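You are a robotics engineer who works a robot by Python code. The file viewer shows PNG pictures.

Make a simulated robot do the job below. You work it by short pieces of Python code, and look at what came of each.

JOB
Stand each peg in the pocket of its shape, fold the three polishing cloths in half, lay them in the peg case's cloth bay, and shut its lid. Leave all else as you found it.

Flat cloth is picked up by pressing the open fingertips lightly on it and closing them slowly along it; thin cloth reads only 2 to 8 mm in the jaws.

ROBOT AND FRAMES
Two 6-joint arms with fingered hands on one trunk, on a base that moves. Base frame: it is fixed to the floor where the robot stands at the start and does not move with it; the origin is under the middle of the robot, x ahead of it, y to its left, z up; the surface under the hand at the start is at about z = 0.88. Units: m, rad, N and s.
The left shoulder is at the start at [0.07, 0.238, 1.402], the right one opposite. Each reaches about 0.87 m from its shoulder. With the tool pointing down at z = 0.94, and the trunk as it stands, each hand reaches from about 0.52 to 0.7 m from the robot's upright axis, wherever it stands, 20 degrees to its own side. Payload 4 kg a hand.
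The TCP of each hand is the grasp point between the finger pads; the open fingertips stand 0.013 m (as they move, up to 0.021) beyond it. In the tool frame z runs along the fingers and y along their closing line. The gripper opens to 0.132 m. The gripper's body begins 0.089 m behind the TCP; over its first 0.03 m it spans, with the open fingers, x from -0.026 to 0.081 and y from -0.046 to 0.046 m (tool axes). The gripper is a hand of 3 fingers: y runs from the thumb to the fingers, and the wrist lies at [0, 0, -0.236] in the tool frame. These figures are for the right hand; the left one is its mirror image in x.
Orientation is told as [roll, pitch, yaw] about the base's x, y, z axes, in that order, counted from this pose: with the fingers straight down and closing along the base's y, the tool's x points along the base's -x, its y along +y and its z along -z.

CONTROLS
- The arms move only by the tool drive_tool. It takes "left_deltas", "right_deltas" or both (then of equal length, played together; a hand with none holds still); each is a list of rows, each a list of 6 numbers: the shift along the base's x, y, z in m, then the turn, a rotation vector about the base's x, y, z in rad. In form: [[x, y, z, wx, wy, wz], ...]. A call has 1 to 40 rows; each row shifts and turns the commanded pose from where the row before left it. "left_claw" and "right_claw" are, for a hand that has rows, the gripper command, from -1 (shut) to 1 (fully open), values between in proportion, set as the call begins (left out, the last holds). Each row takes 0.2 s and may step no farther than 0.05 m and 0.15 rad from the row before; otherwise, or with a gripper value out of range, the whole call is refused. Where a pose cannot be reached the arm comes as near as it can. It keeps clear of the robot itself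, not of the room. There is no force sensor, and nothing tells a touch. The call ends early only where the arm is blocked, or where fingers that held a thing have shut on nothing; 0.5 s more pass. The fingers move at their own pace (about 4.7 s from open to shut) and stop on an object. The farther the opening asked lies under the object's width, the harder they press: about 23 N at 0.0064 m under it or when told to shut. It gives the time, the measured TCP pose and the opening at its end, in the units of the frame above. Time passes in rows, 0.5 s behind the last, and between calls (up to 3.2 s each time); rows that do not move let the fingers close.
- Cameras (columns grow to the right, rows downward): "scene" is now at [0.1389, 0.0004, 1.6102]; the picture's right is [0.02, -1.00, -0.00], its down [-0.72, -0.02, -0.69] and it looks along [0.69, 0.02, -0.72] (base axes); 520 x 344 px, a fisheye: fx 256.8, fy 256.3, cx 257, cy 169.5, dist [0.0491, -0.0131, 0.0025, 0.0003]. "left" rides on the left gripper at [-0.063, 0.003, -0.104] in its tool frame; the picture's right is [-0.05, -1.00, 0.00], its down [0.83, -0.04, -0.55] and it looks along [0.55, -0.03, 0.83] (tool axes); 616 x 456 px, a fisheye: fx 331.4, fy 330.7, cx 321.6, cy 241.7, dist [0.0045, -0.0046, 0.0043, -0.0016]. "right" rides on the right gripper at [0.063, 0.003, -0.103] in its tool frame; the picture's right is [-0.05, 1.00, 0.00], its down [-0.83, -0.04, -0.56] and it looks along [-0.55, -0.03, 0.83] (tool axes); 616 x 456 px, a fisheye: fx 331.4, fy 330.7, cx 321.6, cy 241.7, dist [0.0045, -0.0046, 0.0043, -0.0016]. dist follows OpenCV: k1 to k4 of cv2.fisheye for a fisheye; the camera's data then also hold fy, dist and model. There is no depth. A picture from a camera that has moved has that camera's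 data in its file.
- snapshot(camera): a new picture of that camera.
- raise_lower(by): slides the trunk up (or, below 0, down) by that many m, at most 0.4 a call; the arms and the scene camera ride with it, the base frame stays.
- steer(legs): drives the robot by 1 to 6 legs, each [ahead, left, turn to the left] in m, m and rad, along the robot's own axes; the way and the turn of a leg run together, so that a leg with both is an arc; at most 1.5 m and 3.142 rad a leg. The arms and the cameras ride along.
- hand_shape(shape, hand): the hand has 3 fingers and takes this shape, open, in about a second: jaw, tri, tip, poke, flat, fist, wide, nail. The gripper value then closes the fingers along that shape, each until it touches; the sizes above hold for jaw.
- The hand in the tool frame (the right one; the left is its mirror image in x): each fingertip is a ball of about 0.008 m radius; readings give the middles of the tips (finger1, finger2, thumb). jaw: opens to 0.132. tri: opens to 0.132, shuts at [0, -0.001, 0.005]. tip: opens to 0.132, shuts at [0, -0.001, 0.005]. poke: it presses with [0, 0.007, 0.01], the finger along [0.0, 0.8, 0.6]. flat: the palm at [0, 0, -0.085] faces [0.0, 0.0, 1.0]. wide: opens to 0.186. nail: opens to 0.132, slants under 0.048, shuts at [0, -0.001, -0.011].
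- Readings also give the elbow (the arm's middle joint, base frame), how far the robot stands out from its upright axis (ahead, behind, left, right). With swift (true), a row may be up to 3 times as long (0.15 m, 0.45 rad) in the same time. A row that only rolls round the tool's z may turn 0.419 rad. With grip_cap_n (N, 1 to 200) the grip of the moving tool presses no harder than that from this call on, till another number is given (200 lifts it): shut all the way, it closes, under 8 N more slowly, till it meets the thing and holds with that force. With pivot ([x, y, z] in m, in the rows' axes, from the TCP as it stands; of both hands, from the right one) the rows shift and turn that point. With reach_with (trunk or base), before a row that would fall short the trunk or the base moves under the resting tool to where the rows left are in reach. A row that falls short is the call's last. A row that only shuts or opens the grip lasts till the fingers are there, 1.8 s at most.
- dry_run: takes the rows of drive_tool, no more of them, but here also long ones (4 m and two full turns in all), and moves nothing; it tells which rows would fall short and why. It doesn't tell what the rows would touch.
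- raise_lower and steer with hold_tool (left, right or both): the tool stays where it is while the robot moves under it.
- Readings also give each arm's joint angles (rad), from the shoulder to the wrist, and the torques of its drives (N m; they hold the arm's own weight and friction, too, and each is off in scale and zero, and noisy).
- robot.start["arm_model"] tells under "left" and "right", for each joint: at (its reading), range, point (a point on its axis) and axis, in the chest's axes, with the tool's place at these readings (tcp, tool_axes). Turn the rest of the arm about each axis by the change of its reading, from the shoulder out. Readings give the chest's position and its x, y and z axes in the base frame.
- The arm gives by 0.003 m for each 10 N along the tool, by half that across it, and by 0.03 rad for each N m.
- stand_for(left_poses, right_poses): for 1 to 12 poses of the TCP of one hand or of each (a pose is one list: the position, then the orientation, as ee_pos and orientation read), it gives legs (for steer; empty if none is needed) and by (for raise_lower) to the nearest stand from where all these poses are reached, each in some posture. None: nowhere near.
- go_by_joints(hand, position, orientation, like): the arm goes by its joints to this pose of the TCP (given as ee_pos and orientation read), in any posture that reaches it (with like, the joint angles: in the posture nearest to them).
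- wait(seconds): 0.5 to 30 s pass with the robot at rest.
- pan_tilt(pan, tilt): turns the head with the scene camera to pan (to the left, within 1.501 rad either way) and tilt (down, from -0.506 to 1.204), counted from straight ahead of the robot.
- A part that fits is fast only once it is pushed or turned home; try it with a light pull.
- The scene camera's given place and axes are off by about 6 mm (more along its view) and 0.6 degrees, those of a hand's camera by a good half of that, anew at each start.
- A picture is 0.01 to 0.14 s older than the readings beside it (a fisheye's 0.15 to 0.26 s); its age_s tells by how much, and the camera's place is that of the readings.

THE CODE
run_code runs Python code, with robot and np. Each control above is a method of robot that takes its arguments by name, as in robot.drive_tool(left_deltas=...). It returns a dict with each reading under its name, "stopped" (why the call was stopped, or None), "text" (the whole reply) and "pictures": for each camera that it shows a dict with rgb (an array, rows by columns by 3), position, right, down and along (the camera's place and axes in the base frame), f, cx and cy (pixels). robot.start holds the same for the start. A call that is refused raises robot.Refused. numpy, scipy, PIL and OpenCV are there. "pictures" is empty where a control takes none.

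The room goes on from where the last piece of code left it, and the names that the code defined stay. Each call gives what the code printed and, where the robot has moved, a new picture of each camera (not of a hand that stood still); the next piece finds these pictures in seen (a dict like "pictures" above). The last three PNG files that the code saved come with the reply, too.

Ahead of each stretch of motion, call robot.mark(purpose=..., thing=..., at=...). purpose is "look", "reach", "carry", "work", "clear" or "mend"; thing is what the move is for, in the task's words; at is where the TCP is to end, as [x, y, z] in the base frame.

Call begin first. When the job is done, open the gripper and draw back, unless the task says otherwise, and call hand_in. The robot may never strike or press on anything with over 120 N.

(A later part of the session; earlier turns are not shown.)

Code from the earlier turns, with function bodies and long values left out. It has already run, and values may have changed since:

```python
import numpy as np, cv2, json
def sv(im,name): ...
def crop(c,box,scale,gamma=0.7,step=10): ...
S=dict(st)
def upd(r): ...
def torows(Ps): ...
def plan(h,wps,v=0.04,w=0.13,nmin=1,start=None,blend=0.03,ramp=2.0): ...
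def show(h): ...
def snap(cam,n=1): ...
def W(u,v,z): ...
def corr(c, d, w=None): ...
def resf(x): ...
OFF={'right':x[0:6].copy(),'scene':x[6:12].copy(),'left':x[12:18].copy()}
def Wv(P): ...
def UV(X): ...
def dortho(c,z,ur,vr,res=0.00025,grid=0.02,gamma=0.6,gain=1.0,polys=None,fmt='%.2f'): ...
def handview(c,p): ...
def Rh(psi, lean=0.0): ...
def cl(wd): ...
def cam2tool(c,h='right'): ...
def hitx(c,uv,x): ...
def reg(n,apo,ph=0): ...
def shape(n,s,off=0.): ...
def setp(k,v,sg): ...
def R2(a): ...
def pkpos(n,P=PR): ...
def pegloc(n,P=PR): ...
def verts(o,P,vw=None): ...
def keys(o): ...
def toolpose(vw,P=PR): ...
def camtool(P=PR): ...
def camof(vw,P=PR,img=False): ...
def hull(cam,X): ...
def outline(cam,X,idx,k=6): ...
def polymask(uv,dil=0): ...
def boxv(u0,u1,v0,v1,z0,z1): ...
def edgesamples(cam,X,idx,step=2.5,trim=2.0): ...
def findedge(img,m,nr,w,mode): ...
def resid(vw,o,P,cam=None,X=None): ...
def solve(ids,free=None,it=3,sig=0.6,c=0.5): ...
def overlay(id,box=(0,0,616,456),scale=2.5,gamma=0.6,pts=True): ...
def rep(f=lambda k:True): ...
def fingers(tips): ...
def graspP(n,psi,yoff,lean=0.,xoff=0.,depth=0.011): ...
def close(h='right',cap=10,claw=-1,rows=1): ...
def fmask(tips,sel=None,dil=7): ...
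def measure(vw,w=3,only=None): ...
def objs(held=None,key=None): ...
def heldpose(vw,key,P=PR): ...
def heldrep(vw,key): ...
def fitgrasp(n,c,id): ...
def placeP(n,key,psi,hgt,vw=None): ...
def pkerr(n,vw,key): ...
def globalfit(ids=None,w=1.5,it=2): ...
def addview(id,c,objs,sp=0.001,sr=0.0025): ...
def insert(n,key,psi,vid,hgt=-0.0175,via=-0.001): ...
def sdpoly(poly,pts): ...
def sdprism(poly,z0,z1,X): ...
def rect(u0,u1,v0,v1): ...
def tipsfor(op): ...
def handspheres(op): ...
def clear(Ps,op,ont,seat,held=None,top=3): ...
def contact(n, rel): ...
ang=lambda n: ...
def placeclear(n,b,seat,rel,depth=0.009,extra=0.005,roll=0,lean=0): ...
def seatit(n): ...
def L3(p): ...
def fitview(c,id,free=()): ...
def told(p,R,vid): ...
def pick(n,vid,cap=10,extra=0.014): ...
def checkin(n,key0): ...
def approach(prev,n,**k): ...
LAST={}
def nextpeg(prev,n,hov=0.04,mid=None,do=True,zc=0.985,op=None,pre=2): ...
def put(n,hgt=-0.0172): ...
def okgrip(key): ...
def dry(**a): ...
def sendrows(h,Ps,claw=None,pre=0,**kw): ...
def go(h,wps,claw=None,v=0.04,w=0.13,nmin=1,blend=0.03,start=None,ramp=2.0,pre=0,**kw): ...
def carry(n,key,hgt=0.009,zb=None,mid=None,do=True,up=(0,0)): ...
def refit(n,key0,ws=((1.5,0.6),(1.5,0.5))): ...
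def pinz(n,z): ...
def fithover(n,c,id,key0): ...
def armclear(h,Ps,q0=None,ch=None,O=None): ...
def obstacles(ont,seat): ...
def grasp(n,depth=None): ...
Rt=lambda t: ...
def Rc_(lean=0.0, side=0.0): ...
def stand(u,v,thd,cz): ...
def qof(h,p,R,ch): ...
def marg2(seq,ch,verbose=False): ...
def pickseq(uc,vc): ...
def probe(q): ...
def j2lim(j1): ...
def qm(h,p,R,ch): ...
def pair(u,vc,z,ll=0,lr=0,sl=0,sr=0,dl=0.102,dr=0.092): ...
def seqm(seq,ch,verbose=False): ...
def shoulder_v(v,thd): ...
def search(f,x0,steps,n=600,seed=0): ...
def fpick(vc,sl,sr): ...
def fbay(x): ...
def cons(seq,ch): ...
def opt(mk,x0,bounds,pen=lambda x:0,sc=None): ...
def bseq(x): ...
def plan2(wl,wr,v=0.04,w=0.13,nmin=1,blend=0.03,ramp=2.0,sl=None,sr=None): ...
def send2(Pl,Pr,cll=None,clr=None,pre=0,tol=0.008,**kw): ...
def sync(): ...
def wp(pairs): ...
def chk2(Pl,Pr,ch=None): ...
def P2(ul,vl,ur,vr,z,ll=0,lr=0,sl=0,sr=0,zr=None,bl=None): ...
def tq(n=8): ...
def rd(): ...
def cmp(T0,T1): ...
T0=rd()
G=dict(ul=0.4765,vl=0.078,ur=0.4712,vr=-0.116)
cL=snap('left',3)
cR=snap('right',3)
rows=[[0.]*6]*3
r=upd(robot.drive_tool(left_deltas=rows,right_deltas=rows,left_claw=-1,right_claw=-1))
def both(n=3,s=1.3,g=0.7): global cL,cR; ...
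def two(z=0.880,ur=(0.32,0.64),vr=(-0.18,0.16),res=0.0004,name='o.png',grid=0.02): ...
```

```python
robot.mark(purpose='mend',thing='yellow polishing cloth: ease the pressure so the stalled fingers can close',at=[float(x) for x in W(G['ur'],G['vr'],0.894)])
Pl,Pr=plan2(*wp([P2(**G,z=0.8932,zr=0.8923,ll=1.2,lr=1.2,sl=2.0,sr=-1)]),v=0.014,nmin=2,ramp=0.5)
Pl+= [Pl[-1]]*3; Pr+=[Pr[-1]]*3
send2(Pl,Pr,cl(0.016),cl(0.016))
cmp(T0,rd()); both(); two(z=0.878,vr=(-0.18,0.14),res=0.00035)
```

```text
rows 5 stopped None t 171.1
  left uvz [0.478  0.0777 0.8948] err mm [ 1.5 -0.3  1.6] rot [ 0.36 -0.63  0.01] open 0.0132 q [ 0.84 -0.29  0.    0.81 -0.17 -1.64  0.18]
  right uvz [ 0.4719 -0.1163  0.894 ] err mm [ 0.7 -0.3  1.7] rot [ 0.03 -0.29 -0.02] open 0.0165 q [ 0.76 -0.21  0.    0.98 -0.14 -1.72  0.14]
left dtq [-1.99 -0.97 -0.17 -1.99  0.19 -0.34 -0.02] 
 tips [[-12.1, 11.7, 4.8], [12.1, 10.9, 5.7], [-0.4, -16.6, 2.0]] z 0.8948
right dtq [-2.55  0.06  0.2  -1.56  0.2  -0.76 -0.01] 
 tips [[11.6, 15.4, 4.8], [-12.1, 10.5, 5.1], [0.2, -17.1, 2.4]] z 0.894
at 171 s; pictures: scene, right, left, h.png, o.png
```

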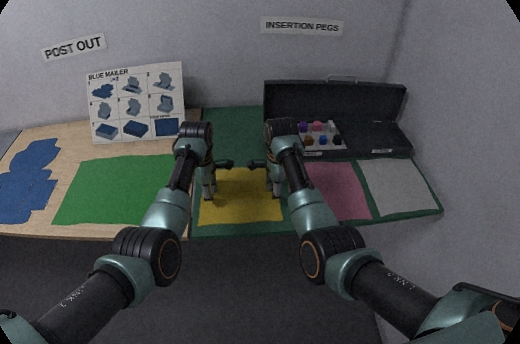

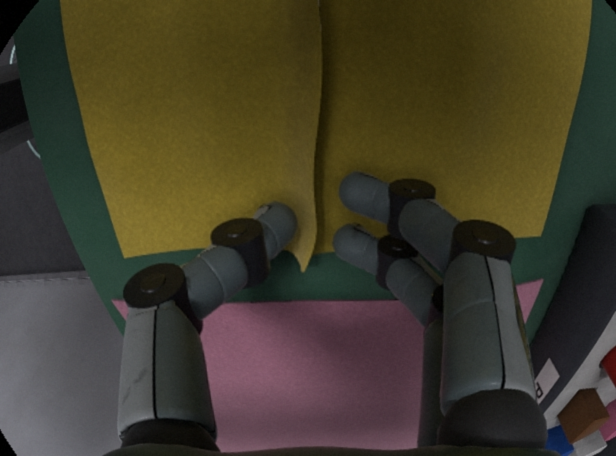

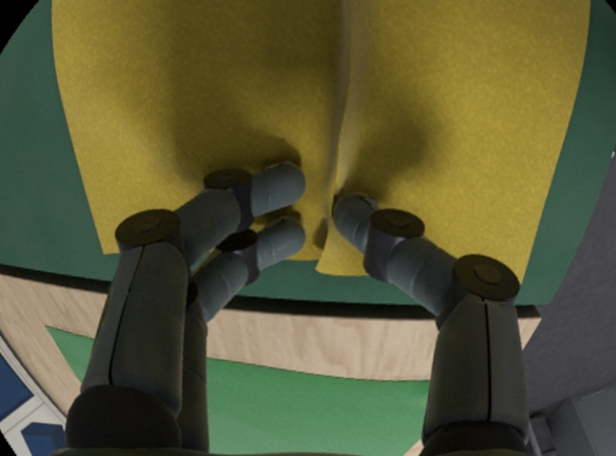

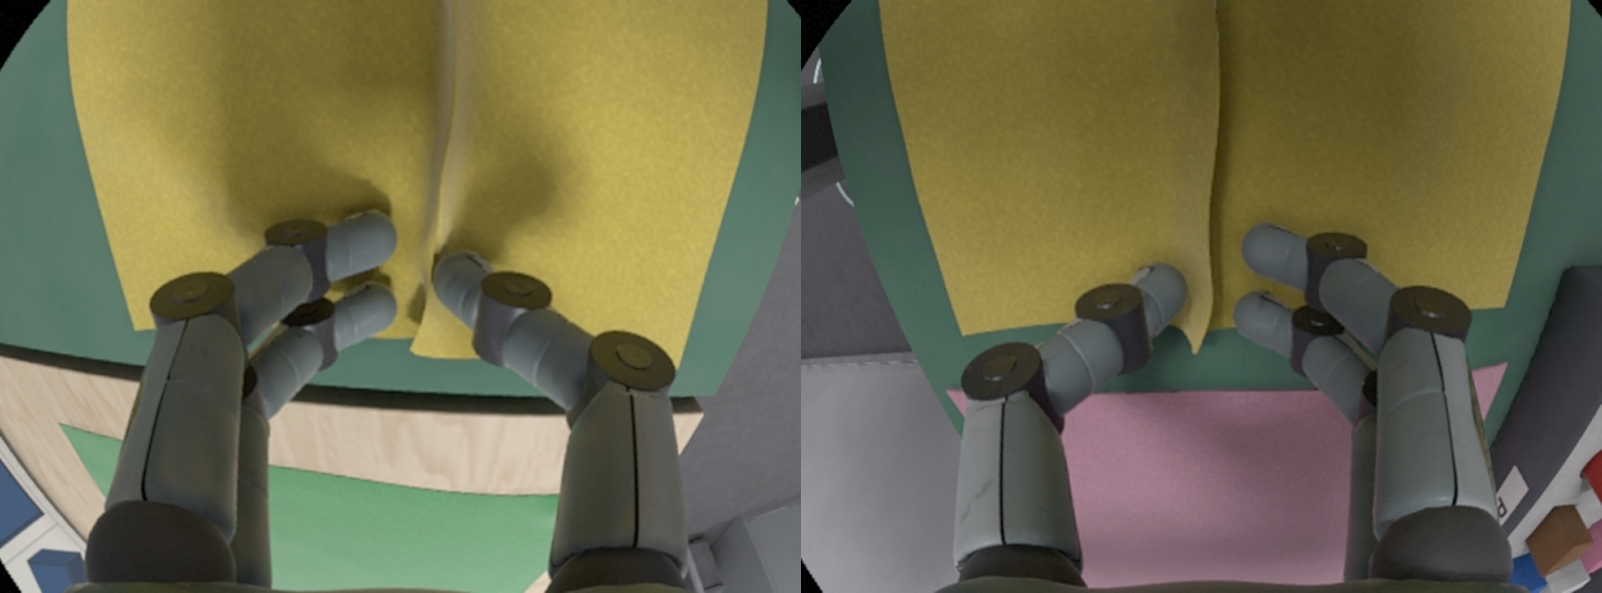

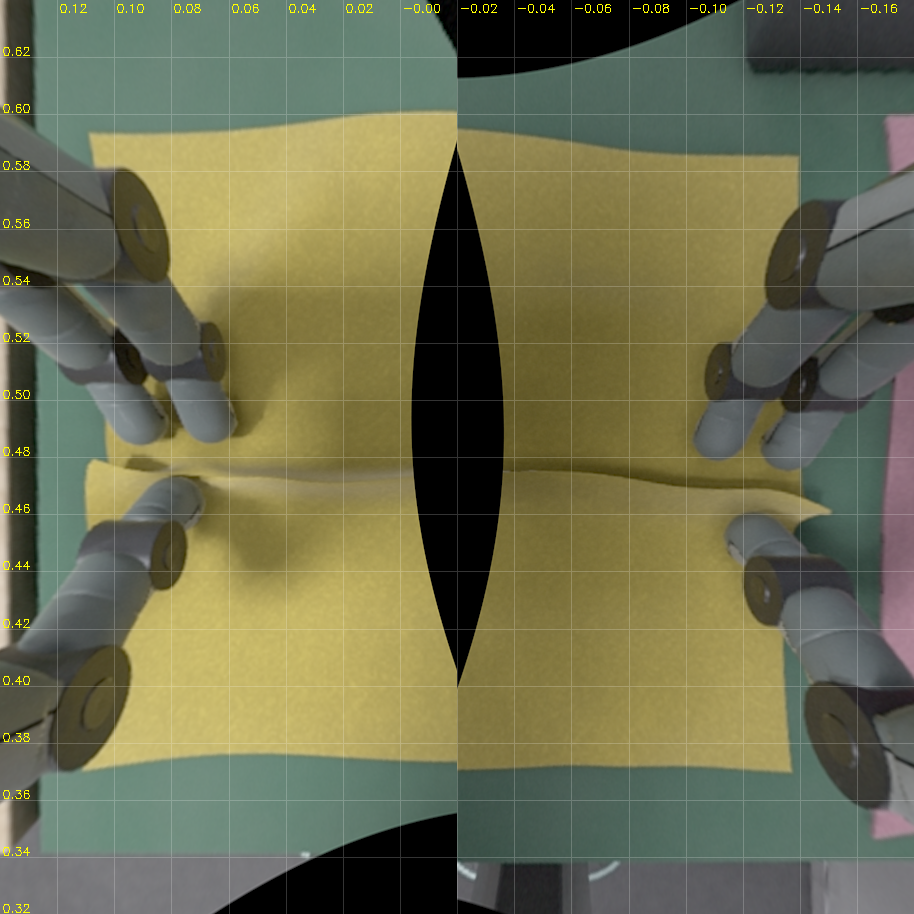

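```python
G2=dict(ul=0.4815,vl=0.078,ur=0.479,vr=-0.116)
robot.mark(purpose='mend',thing='yellow polishing cloth: centre the pinch on the midline',at=[float(x) for x in W(G2['ur'],G2['vr'],0.894)])
kw=dict(ll=1.2,lr=1.2,sl=1.5,sr=-0.7)
seq=[P2(**G,z=0.899,zr=0.898,**kw),P2(**G,z=0.8995,zr=0.8985,**kw),P2(**G2,z=0.899,zr=0.898,**kw),P2(**G2,z=0.8958,zr=0.895,**kw),P2(**G2,z=0.8932,zr=0.8923,**kw)]
Pl=[LAST['left']]+[s['left'] for s in seq]; Pr=[LAST['right']]+[s['right'] for s in seq]
send2(Pl,Pr,cl(0.023),cl(0.027))
cmp(T0,rd()); both(); two(z=0.878,vr=(-0.18,0.14),res=0.00035)
```

```text
rows 5 stopped None t 172.6
  left uvz [0.4818 0.0782 0.8954] err mm [0.3 0.2 2.2] rot [ 0.31 -0.06 -0.01] open 0.0224 q [ 0.89 -0.29  0.    0.74 -0.16 -1.61  0.2 ]
  right uvz [ 0.4776 -0.1164  0.8943] err mm [-1.4 -0.4  2. ] rot [ 0.25  0.16 -0.01] open 0.0284 q [ 0.8  -0.21  0.    0.92 -0.13 -1.7   0.15]
left dtq [-1.11 -0.5   0.02 -1.04  0.08  0.16  0.03] 
 tips [[-12.3, 19.7, 6.2], [11.3, 20.0, 5.0], [0.6, -20.1, 4.7]] z 0.8954
right dtq [-1.91  0.15  0.16 -1.17  0.16  0.35  0.  ] 
 tips [[12.1, 21.9, 4.5], [-11.8, 22.3, 4.4], [0.4, -22.9, 4.4]] z 0.8943
at 173 s; pictures: scene, right, left, h.png, o.png
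```

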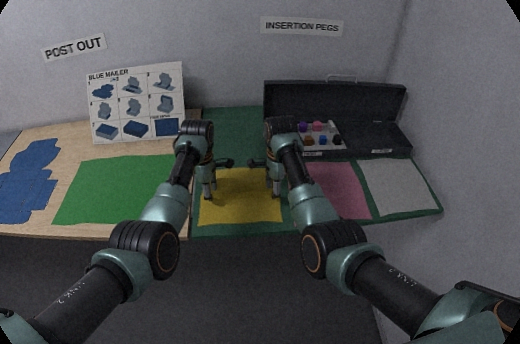

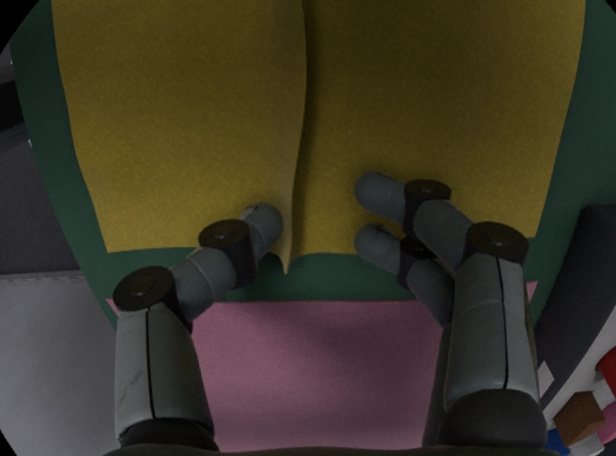

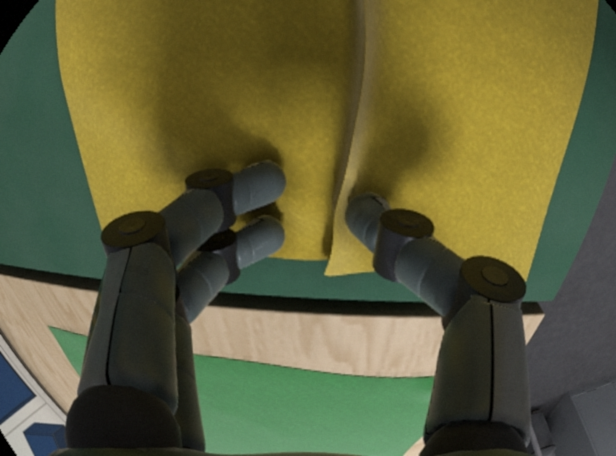

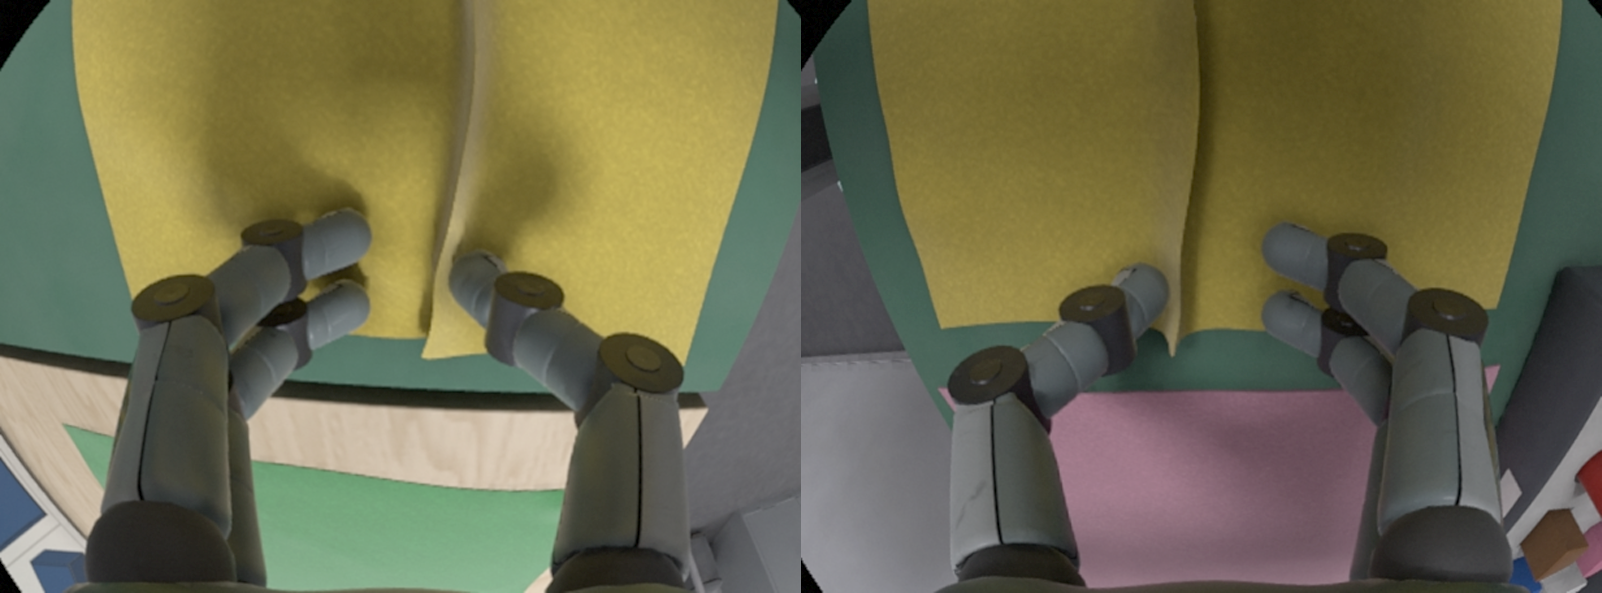

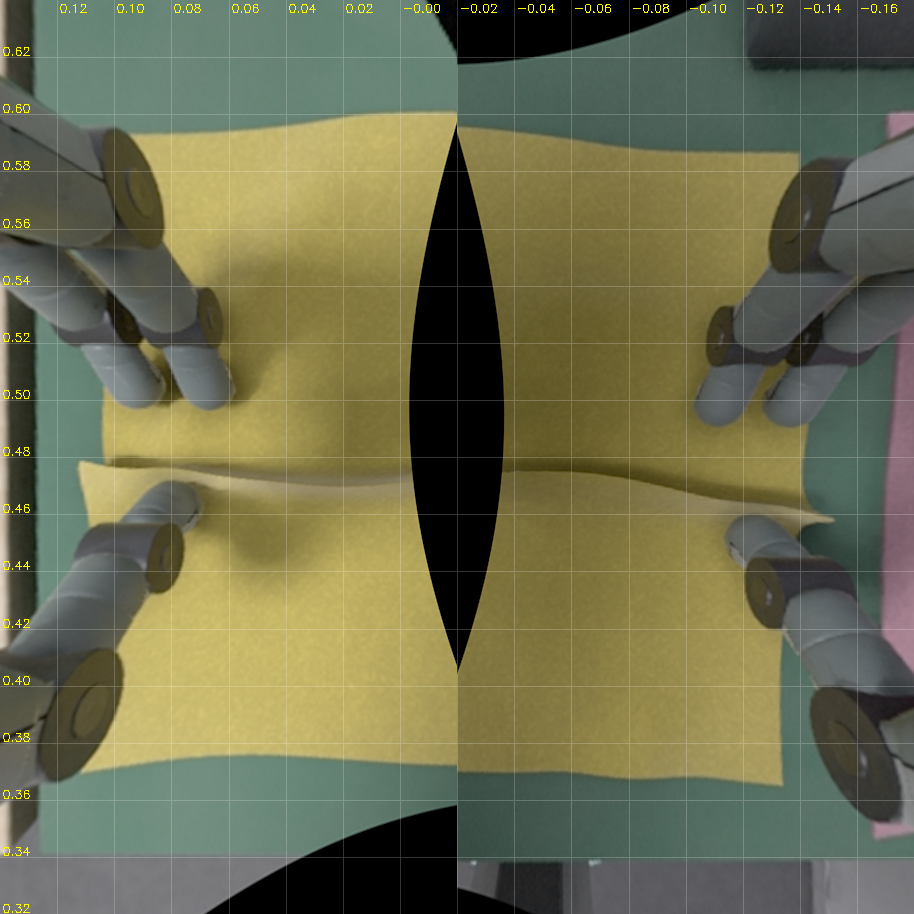

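```python
robot.mark(purpose='work',thing='yellow polishing cloth: pinch the midline to fold it',at=[float(x) for x in W(G2['ur'],G2['vr'],0.894)])
e=P2(**G2,z=0.8938,zr=0.8928,**kw)
Pl=[LAST['left']]+[e['left']]*6; Pr=[LAST['right']]+[e['right']]*6
send2(Pl,Pr,-1,-1)
cmp(T0,rd()); both(); two(z=0.878,vr=(-0.18,0.14),res=0.00035)
```

```text
rows 6 stopped None t 175.3
  left uvz [0.4819 0.0782 0.8934] err mm [ 0.4  0.2 -0.4] rot [ 0.2  -0.08  0.11] open 0.005 q [ 0.88 -0.29  0.    0.74 -0.16 -1.61  0.19]
  right uvz [ 0.4785 -0.116   0.8926] err mm [-0.5  0.  -0.2] rot [ 0.27  0.05 -0.01] open 0.0063 q [ 0.79 -0.21  0.    0.92 -0.13 -1.7   0.15]
left dtq [-0.35 -0.21 -0.01 -0.12 -0.51 -0.07 -0.01] 
 tips [[-11.7, -0.8, 2.6], [11.7, -0.2, 1.9], [0.2, -12.0, 1.0]] z 0.8934
right dtq [-0.68  1.09 -0.15 -0.19 -0.48  0.08 -0.02] 
 tips [[11.8, -2.0, 3.5], [-12.1, -0.8, 2.8], [-0.2, -15.4, 2.4]] z 0.8926
at 175 s; pictures: scene, right, left, h.png, o.png
```

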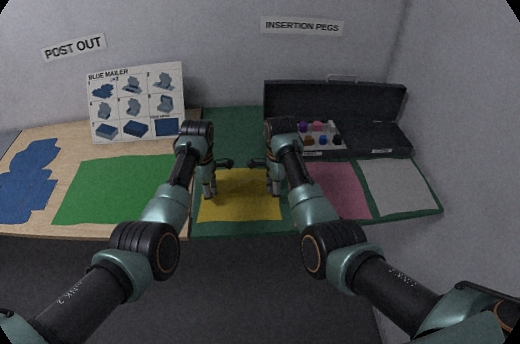

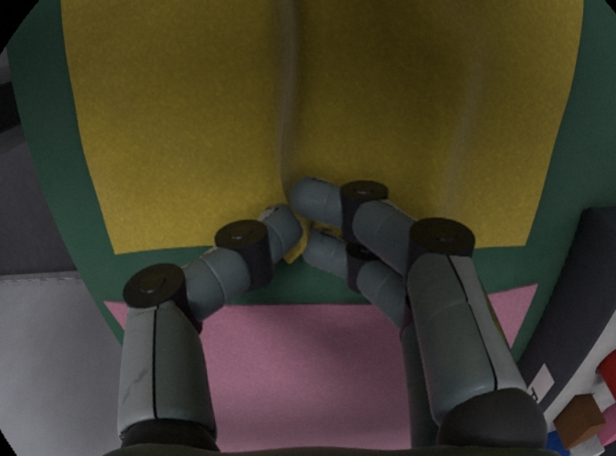

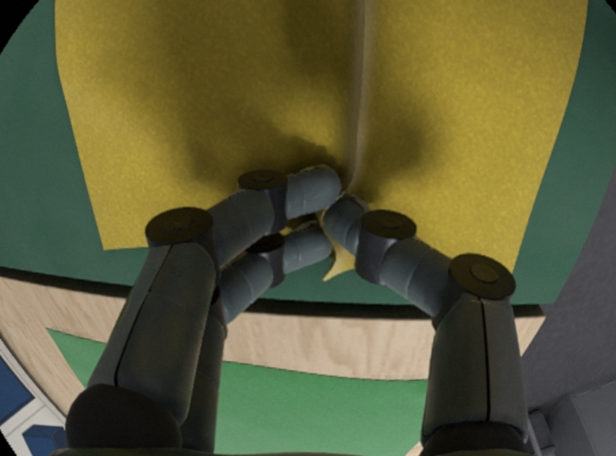

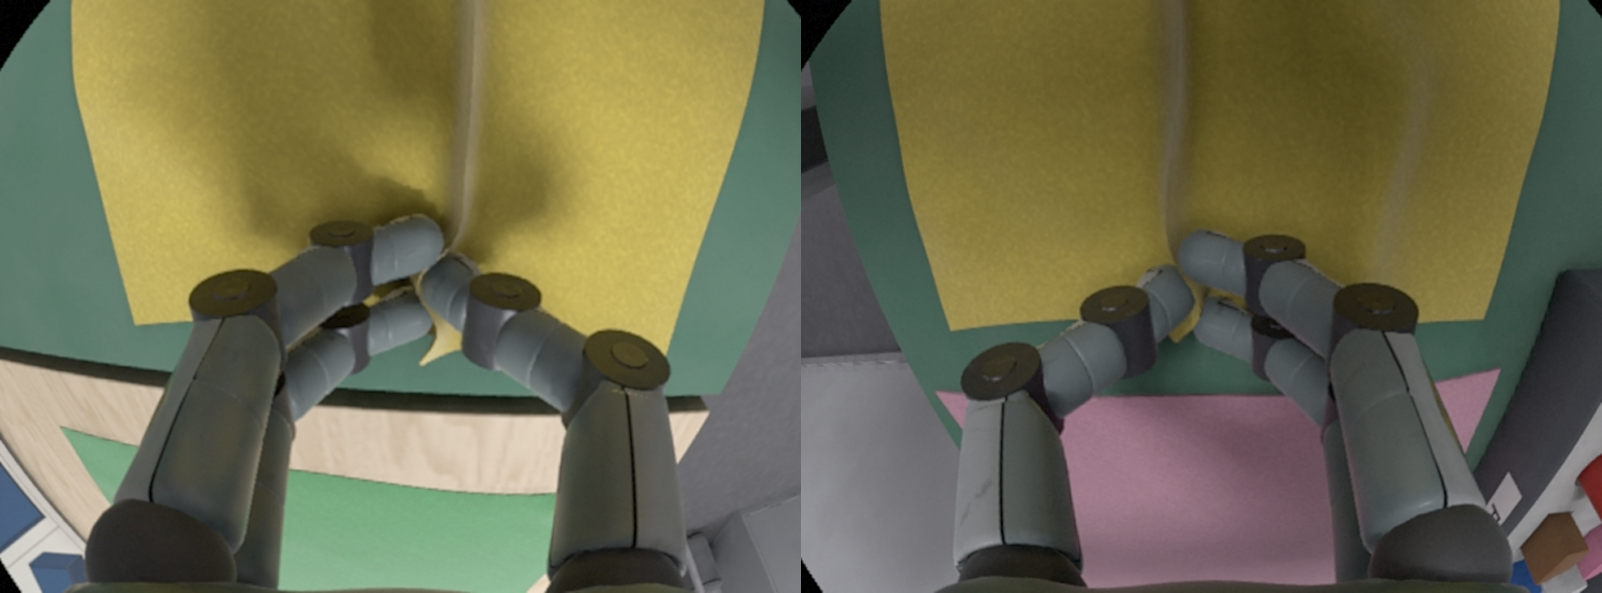

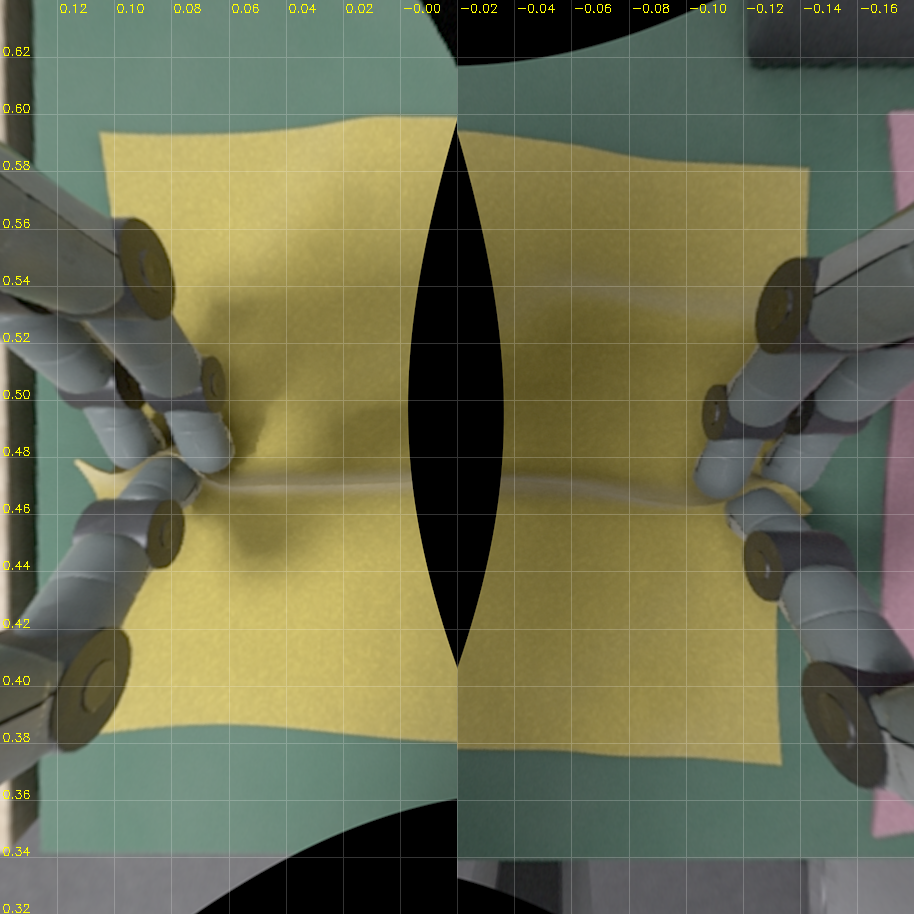

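```python
G3=dict(ul=0.4905,vl=0.078,ur=0.481,vr=-0.115)
robot.mark(purpose='mend',thing='yellow polishing cloth: draw the far half in so the fold is in the middle',at=[float(x) for x in W(G3['ur'],G3['vr'],0.894)])
kw=dict(ll=-1.5,lr=-1.5,sl=1.2,sr=-0.5); kw0=dict(ll=0,lr=0,sl=1.3,sr=-0.6)
Gm={k:(G2[k]+G3[k])/2 for k in G3}
seq=[P2(**G2,z=0.896,zr=0.895,ll=1.2,lr=1.2,sl=1.5,sr=-0.7),P2(**G2,z=0.898,zr=0.897,ll=1.2,lr=1.2,sl=1.5,sr=-0.7),P2(**G2,z=0.899,zr=0.898,**kw0),P2(**G2,z=0.8995,zr=0.8985,**kw0),P2(**Gm,z=0.8995,zr=0.8985,**kw0),P2(**G3,z=0.899,zr=0.898,**kw),P2(**G3,z=0.8955,zr=0.8945,**kw),P2(**G3,z=0.8925,zr=0.8915,**kw)]
Pl=[LAST['left']]+[s['left'] for s in seq]; Pr=[LAST['right']]+[s['right'] for s in seq]
chk2(Pl,Pr)
send2(Pl,Pr,cl(0.035),cl(0.027))
cmp(T0,rd()); both(); two(z=0.878,vr=(-0.18,0.14),res=0.00035)
```

```text
left rows 8 ok True margin 0.12 j7 0.20..0.23 maxstep 0.21 end [ 1.1  -0.26  0.    0.33 -0.09 -1.47  0.23]
   j2 margin 0.045  j6 min -1.61  j4 min 0.33
right rows 8 ok True margin 0.20 j7 0.15..0.16 maxstep 0.07 end [ 0.88 -0.2   0.    0.75 -0.11 -1.67  0.16]
   j2 margin 0.107  j6 min -1.70  j4 min 0.75
rows 8 stopped None t 177.4
  left uvz [0.4927 0.078  0.8958] err mm [2.2 0.  3.3] rot [ 0.33 -0.47  0.23] open 0.0347 q [ 1.06 -0.27  0.    0.43 -0.11 -1.51  0.23]
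  right uvz [ 0.4817 -0.1156  0.8945] err mm [ 0.7 -0.6  3. ] rot [ 0.23 -0.49 -0.19] open 0.0261 q [ 0.87 -0.2   0.    0.8  -0.12 -1.68  0.16]
left dtq [-1.78 -0.08  0.26 -2.15  0.28 -0.2   0.01] 
 tips [[-11.6, 25.5, 4.7], [12.4, 26.4, 5.5], [0.0, -27.8, 3.6]] z 0.8958
right dtq [-3.18  0.23 -0.06 -1.4   0.22 -0.33  0.02] 
 tips [[12.4, 21.2, 5.2], [-12.1, 21.0, 5.7], [-0.3, -23.6, 3.5]] z 0.8945
at 177 s; pictures: scene, right, left, h.png, o.png
```

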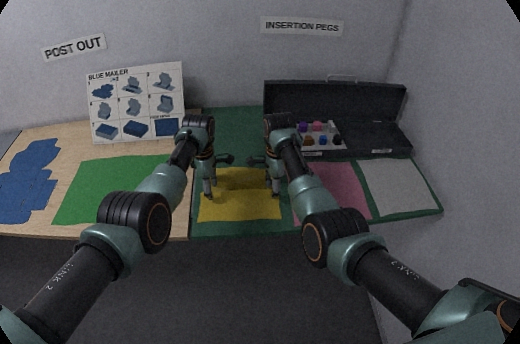

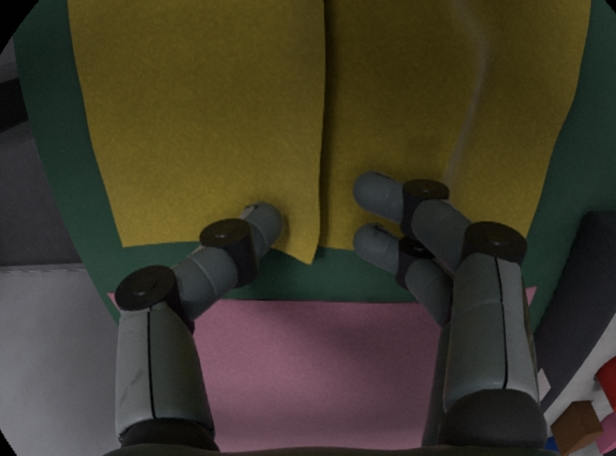

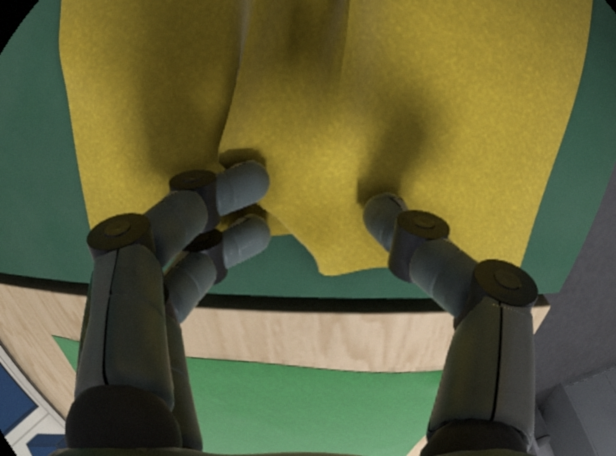

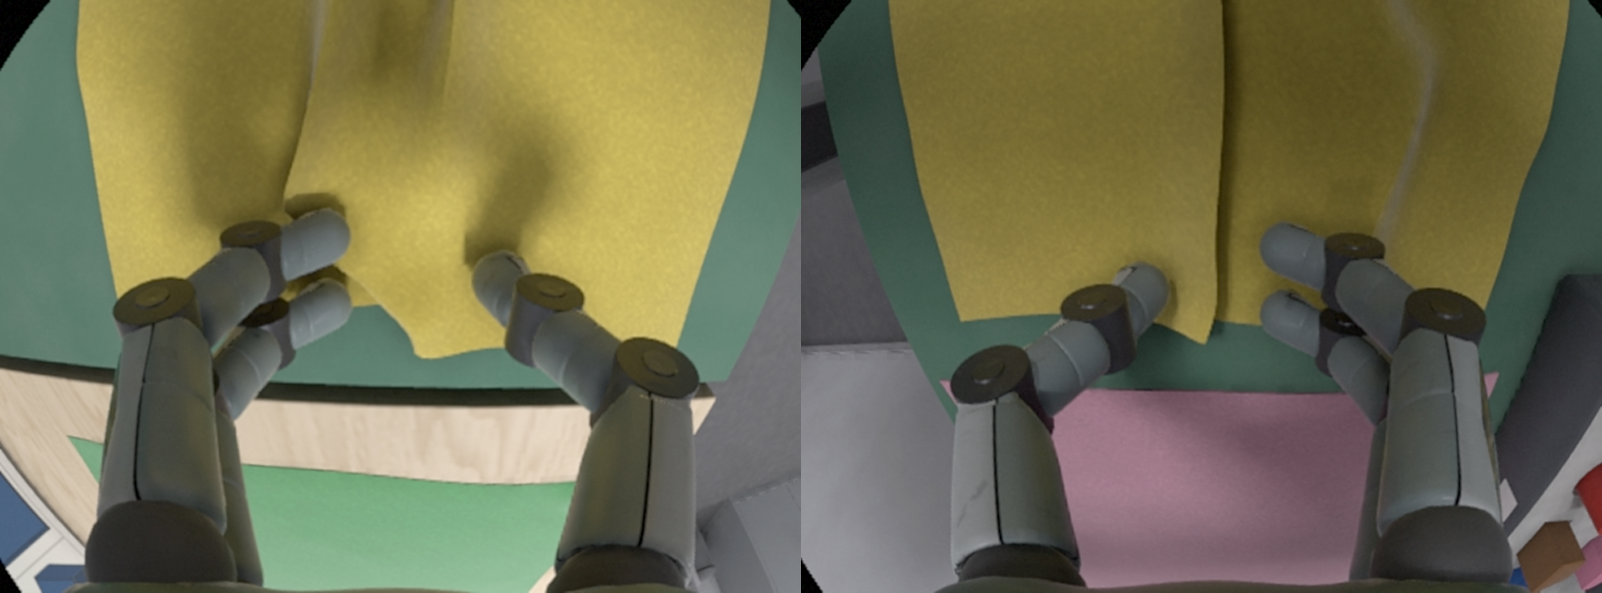

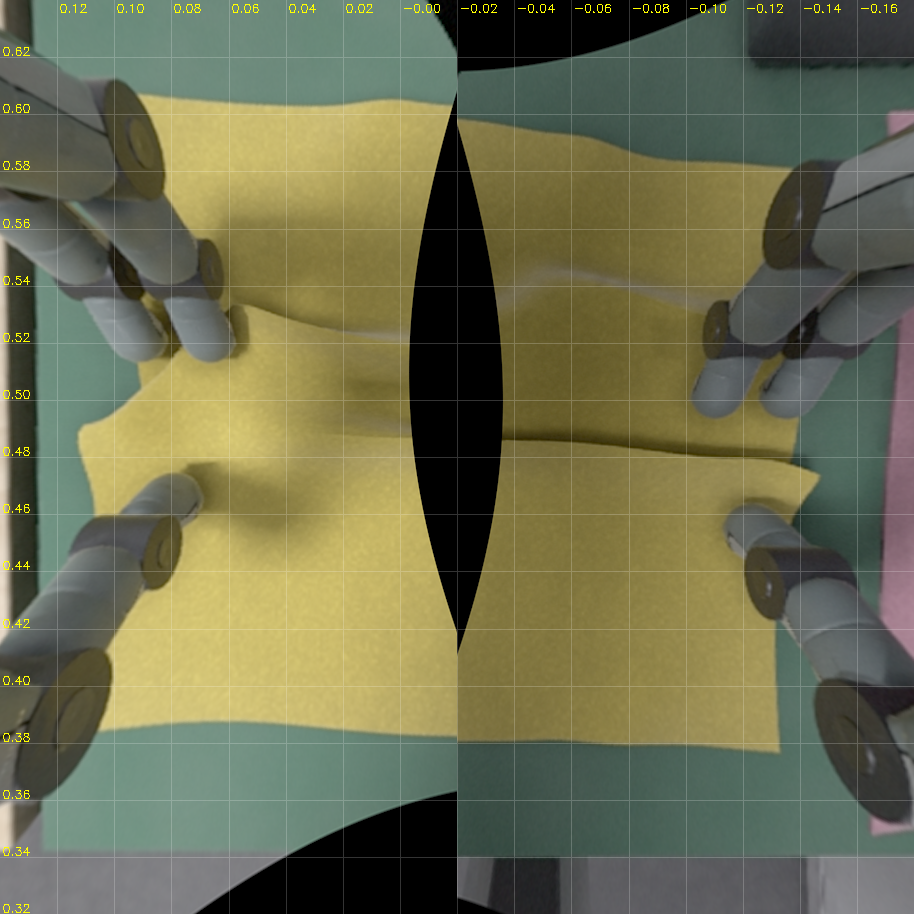

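```python
G4=dict(ul=0.490,vl=0.074,ur=0.481,vr=-0.115)
robot.mark(purpose='mend',thing='yellow polishing cloth: smooth out the pleat',at=[float(x) for x in W(G4['ur'],G4['vr'],0.894)])
zs=[0.897,0.903,0.907,0.909,0.909,0.909,0.909,0.908,0.905,0.900,0.895,0.8905]
n=len(zs); seq=[]
for i,z in enumerate(zs):
    f=(i+1)/n
    seq.append(P2(G3['ul']+(G4['ul']-G3['ul'])*f,G3['vl']+(G4['vl']-G3['vl'])*f,G4['ur'],G4['vr'],z=z,zr=0.8915-0.002*f,ll=-1.5+1.5*min(1,2*f),lr=-1.5+2.0*f,sl=1.2,sr=-0.5))
Pl=[LAST['left']]+[s['left'] for s in seq]; Pr=[LAST['right']]+[s['right'] for s in seq]
chk2(Pl,Pr)
send2(Pl,Pr,cl(0.092),None)
cmp(T0,rd()); both(); two(z=0.878,vr=(-0.18,0.14),res=0.00035)
```

```text
left rows 12 ok True margin 0.12 j7 0.22..0.24 maxstep 0.11 end [ 1.04 -0.27  0.    0.43 -0.12 -1.49  0.23]
   j2 margin 0.072  j6 min -1.57  j4 min 0.24
right rows 12 ok True margin 0.20 j7 0.16..0.16 maxstep 0.01 end [ 0.85 -0.2   0.    0.81 -0.12 -1.66  0.16]
   j2 margin 0.118  j6 min -1.66  j4 min 0.73
rows 12 stopped None t 180.4
  left uvz [0.4906 0.0748 0.8941] err mm [0.6 0.8 3.6] rot [ 0.11 -0.56 -0.17] open 0.0921 q [ 0.98 -0.28  0.    0.55 -0.14 -1.54  0.22]
  right uvz [ 0.4808 -0.1156  0.8944] err mm [-0.2 -0.6  4.9] rot [-0.17 -0.23  0.1 ] open 0.0264 q [ 0.83 -0.21  0.    0.86 -0.14 -1.68  0.15]
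left dtq [-2.67 -0.21 -0.03 -1.47 -0.09 -0.21  0.03] 
 tips [[-12.1, 54.7, 4.9], [12.1, 53.8, 5.5], [0.3, -55.9, 4.9]] z 0.8941
right dtq [-4.53 -0.14 -0.09 -2.29  0.12  0.28 -0.02] 
 tips [[12.4, 21.2, 5.2], [-12.7, 21.7, 6.1], [-0.2, -21.8, 3.9]] z 0.8944
at 180 s; pictures: scene, left, h.png, o.png
```

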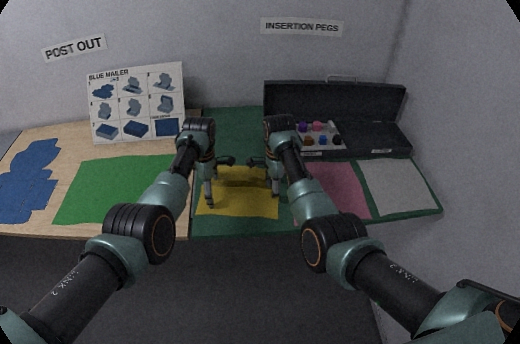

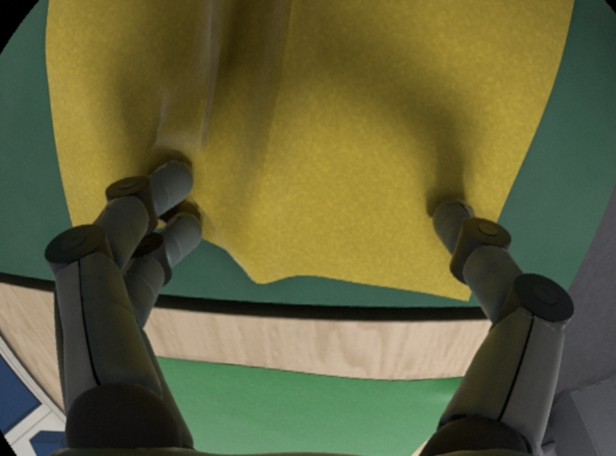

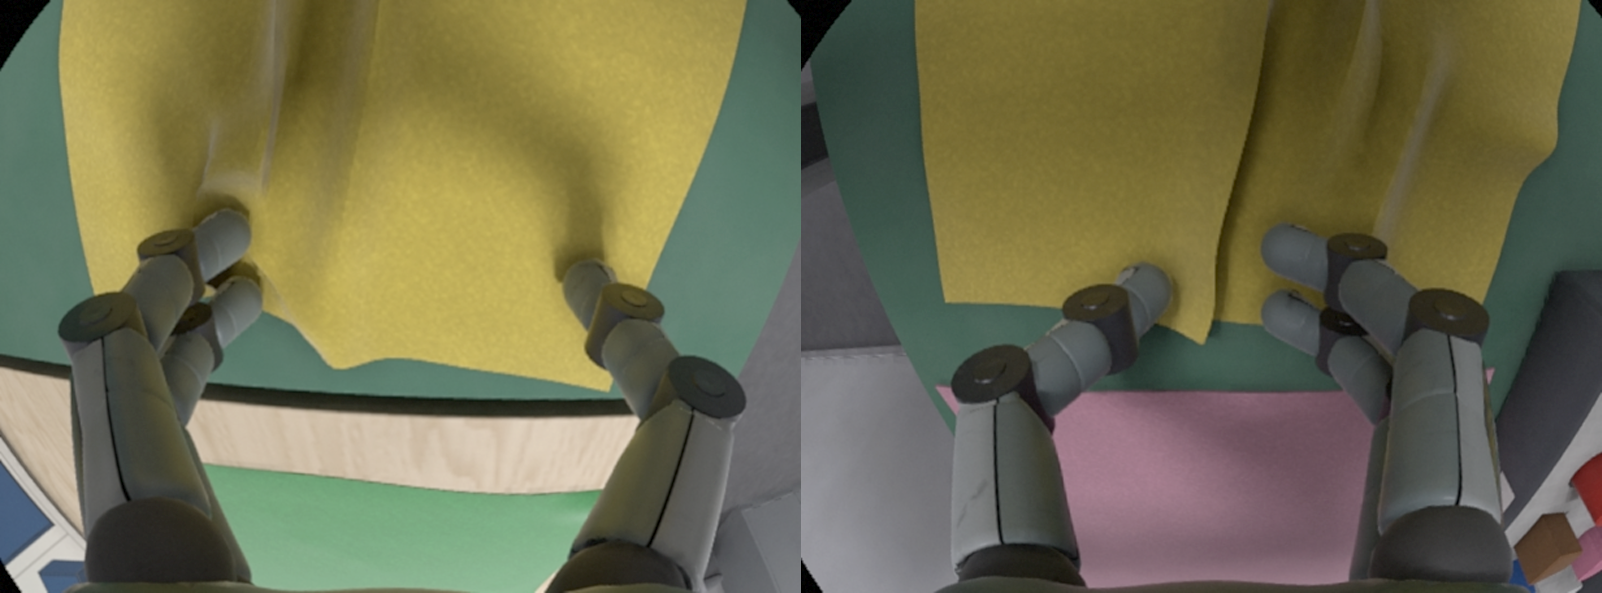

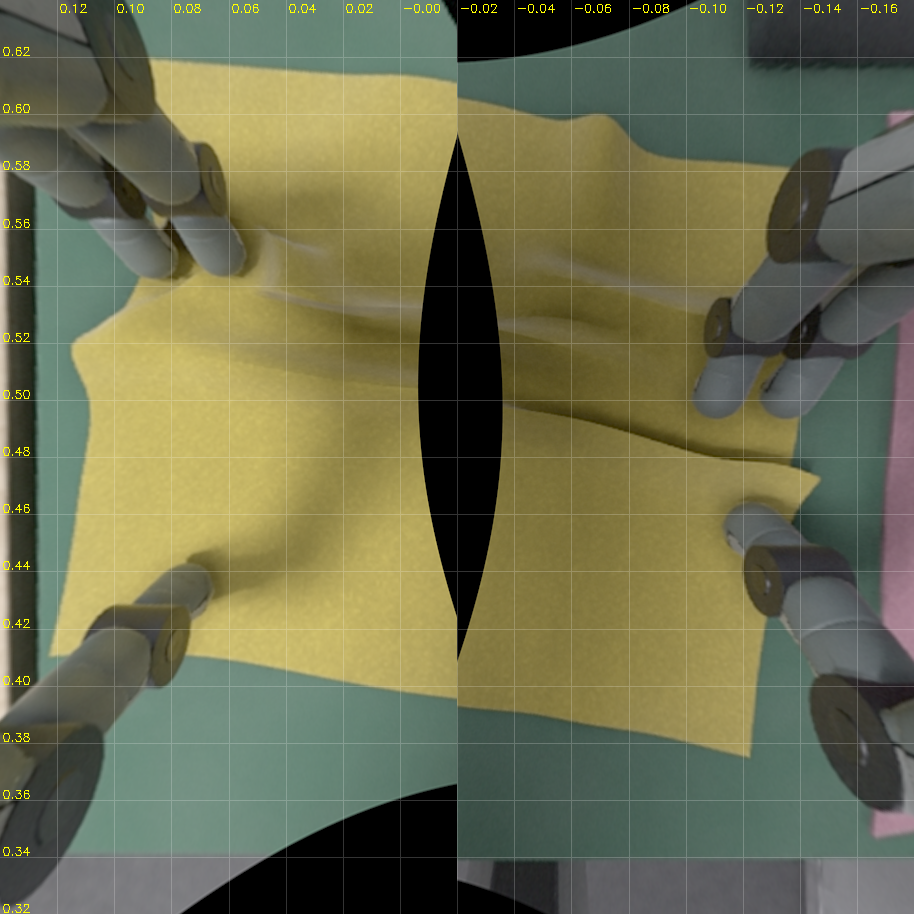

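```python
cL=snap('left',10); sv(crop(cL,(90,110,290,300),5,0.6,20),'z.png')
cs=snap('scene',10); sv(crop(cs,(180,140,300,235),8,0.7,20),'s.png')
```

```text
at 180 s; pictures: z.png, s.png
```

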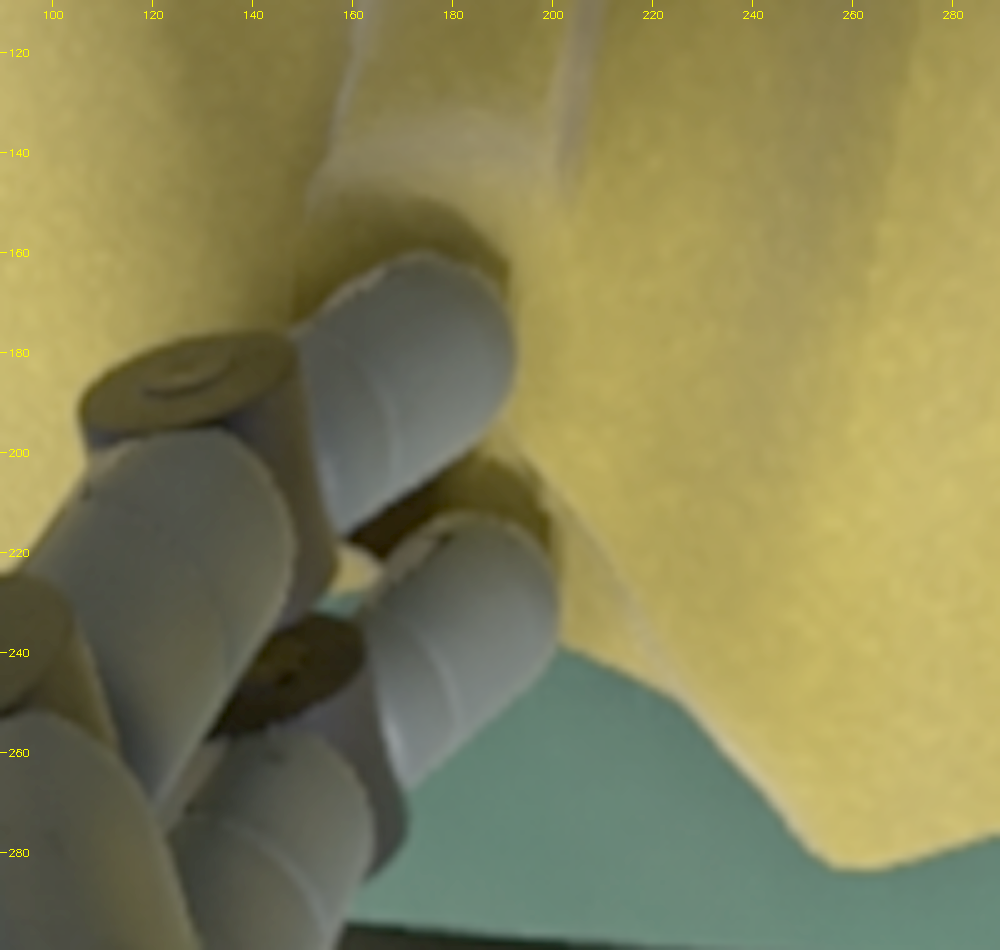

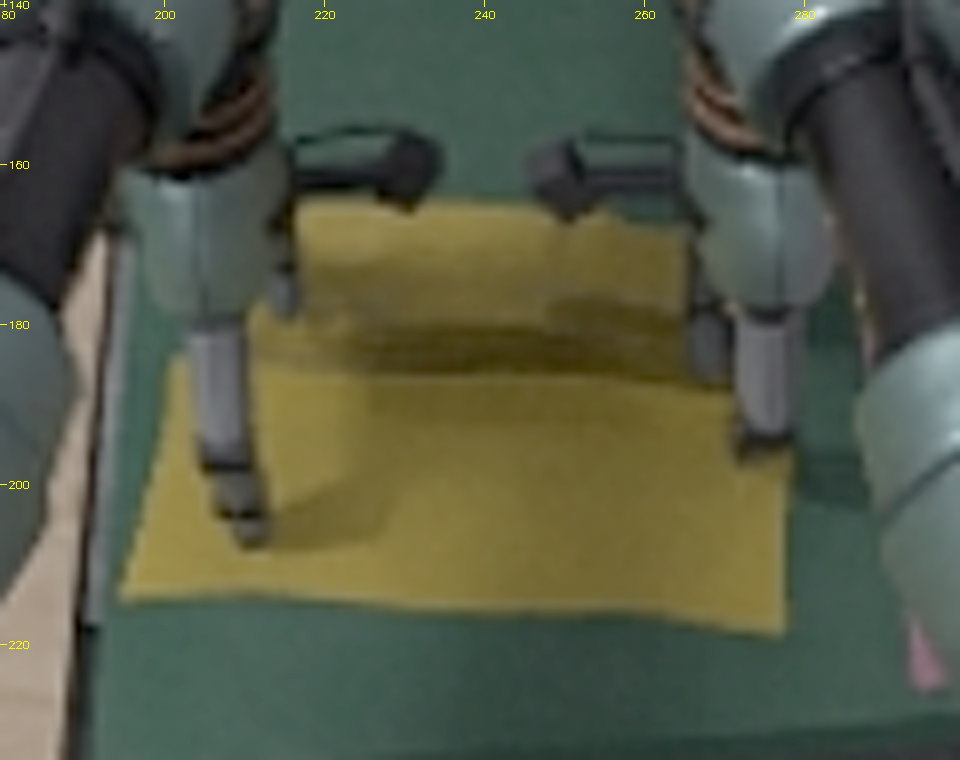

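```python
tt=np.array([0,-0.0555,0.0045])
def bytip(u,v,z,lean,side,t=tt):
    R=Rc_(lean,side); return (W(u,v,z)-R@t,R)
p,R=LAST['left']; t0=UV(p+R@tt); print(t0)
wl=[bytip(t0[0]-0.002,t0[1],0.887,7,4)+(0.003,),bytip(0.383,0.068,0.887,8,16)]
Pl=plan('left',wl,v=0.009,w=0.06,start=LAST['left'],ramp=1.2); Pr=[LAST['right']]*len(Pl)
chk2(Pl,Pr); print(len(Pl))
print(robot.dry_run(left_deltas=torows(Pl))['text'][:300])
```

```text
[0.4345     0.07390576 0.88600099]
left rows 9 ok True margin 0.11 j7 0.13..0.23 maxstep 0.20 end [ 0.56 -0.25  0.    1.29  0.05 -1.69  0.13]
   j2 margin -0.010  j6 min -1.69  j4 min 0.41
right rows 9 ok True margin 0.20 j7 0.16..0.16 maxstep 0.00 end [ 0.85 -0.2   0.    0.8  -0.12 -1.65  0.16]
   j2 margin 0.120  j6 min -1.65  j4 min 0.80
10
left hand would fall short: row 5, 6, 7, 8, 9 (row 5: the arm would meet the robot's body; short by 0.005 m and 0.017 rad; the last pose is in reach with the trunk moved by 0.1 m; with reach_with the robot looks for a place from which the rows are in reach)
left fingertips at the last pose, as now b
at 180 s; pictures: scene
```

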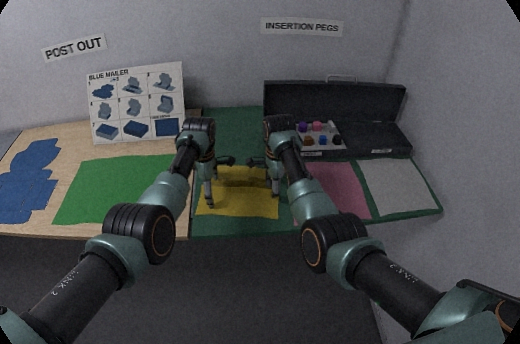

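```python
wl=[bytip(t0[0]-0.002,t0[1],0.887,6,9)+(0.003,),bytip(0.383,0.068,0.887,7,20)]
Pl=plan('left',wl,v=0.009,w=0.07,start=LAST['left'],ramp=1.2); Pr=[LAST['right']]*len(Pl)
chk2(Pl,Pr); print(len(Pl))
send2(Pl,Pr,None,cl(0.075))
cmp(T0,rd()); both(); two(z=0.878,vr=(-0.18,0.14),res=0.00035)
```

```text
left rows 9 ok True margin 0.13 j7 0.13..0.23 maxstep 0.19 end [ 0.56 -0.21  0.    1.27  0.16 -1.69  0.13]
   j2 margin 0.032  j6 min -1.69  j4 min 0.41
right rows 9 ok True margin 0.20 j7 0.16..0.16 maxstep 0.00 end [ 0.85 -0.2   0.    0.8  -0.12 -1.65  0.16]
   j2 margin 0.120  j6 min -1.65  j4 min 0.80
10
rows 9 stopped None t 182.7
  left uvz [0.4392 0.0734 0.901 ] err mm [1.6 1.6 3.4] rot [0.51 0.11 0.1 ] open 0.0917 q [ 0.56 -0.22  0.    1.3   0.14 -1.71  0.14]
  right uvz [ 0.4835 -0.1152  0.8928] err mm [ 2.5 -0.2  3.3] rot [ 0.07 -0.82  0.21] open 0.0399 q [ 0.82 -0.21  0.    0.87 -0.14 -1.68  0.15]
left dtq [-5.57 -0.62  0.04 -2.41 -0.13 -0.46 -0.13] 
 tips [[-11.9, 53.9, 4.9], [12.1, 53.8, 5.5], [0.3, -55.9, 4.9]] z 0.901
right dtq [-4.65  0.01 -0.21 -2.41  0.14 -1.35  0.03] 
 tips [[11.6, 18.0, 3.7], [-11.7, 33.1, 5.4], [0.2, -26.4, 3.8]] z 0.8928
at 183 s; pictures: scene, right, left, h.png, o.png
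```

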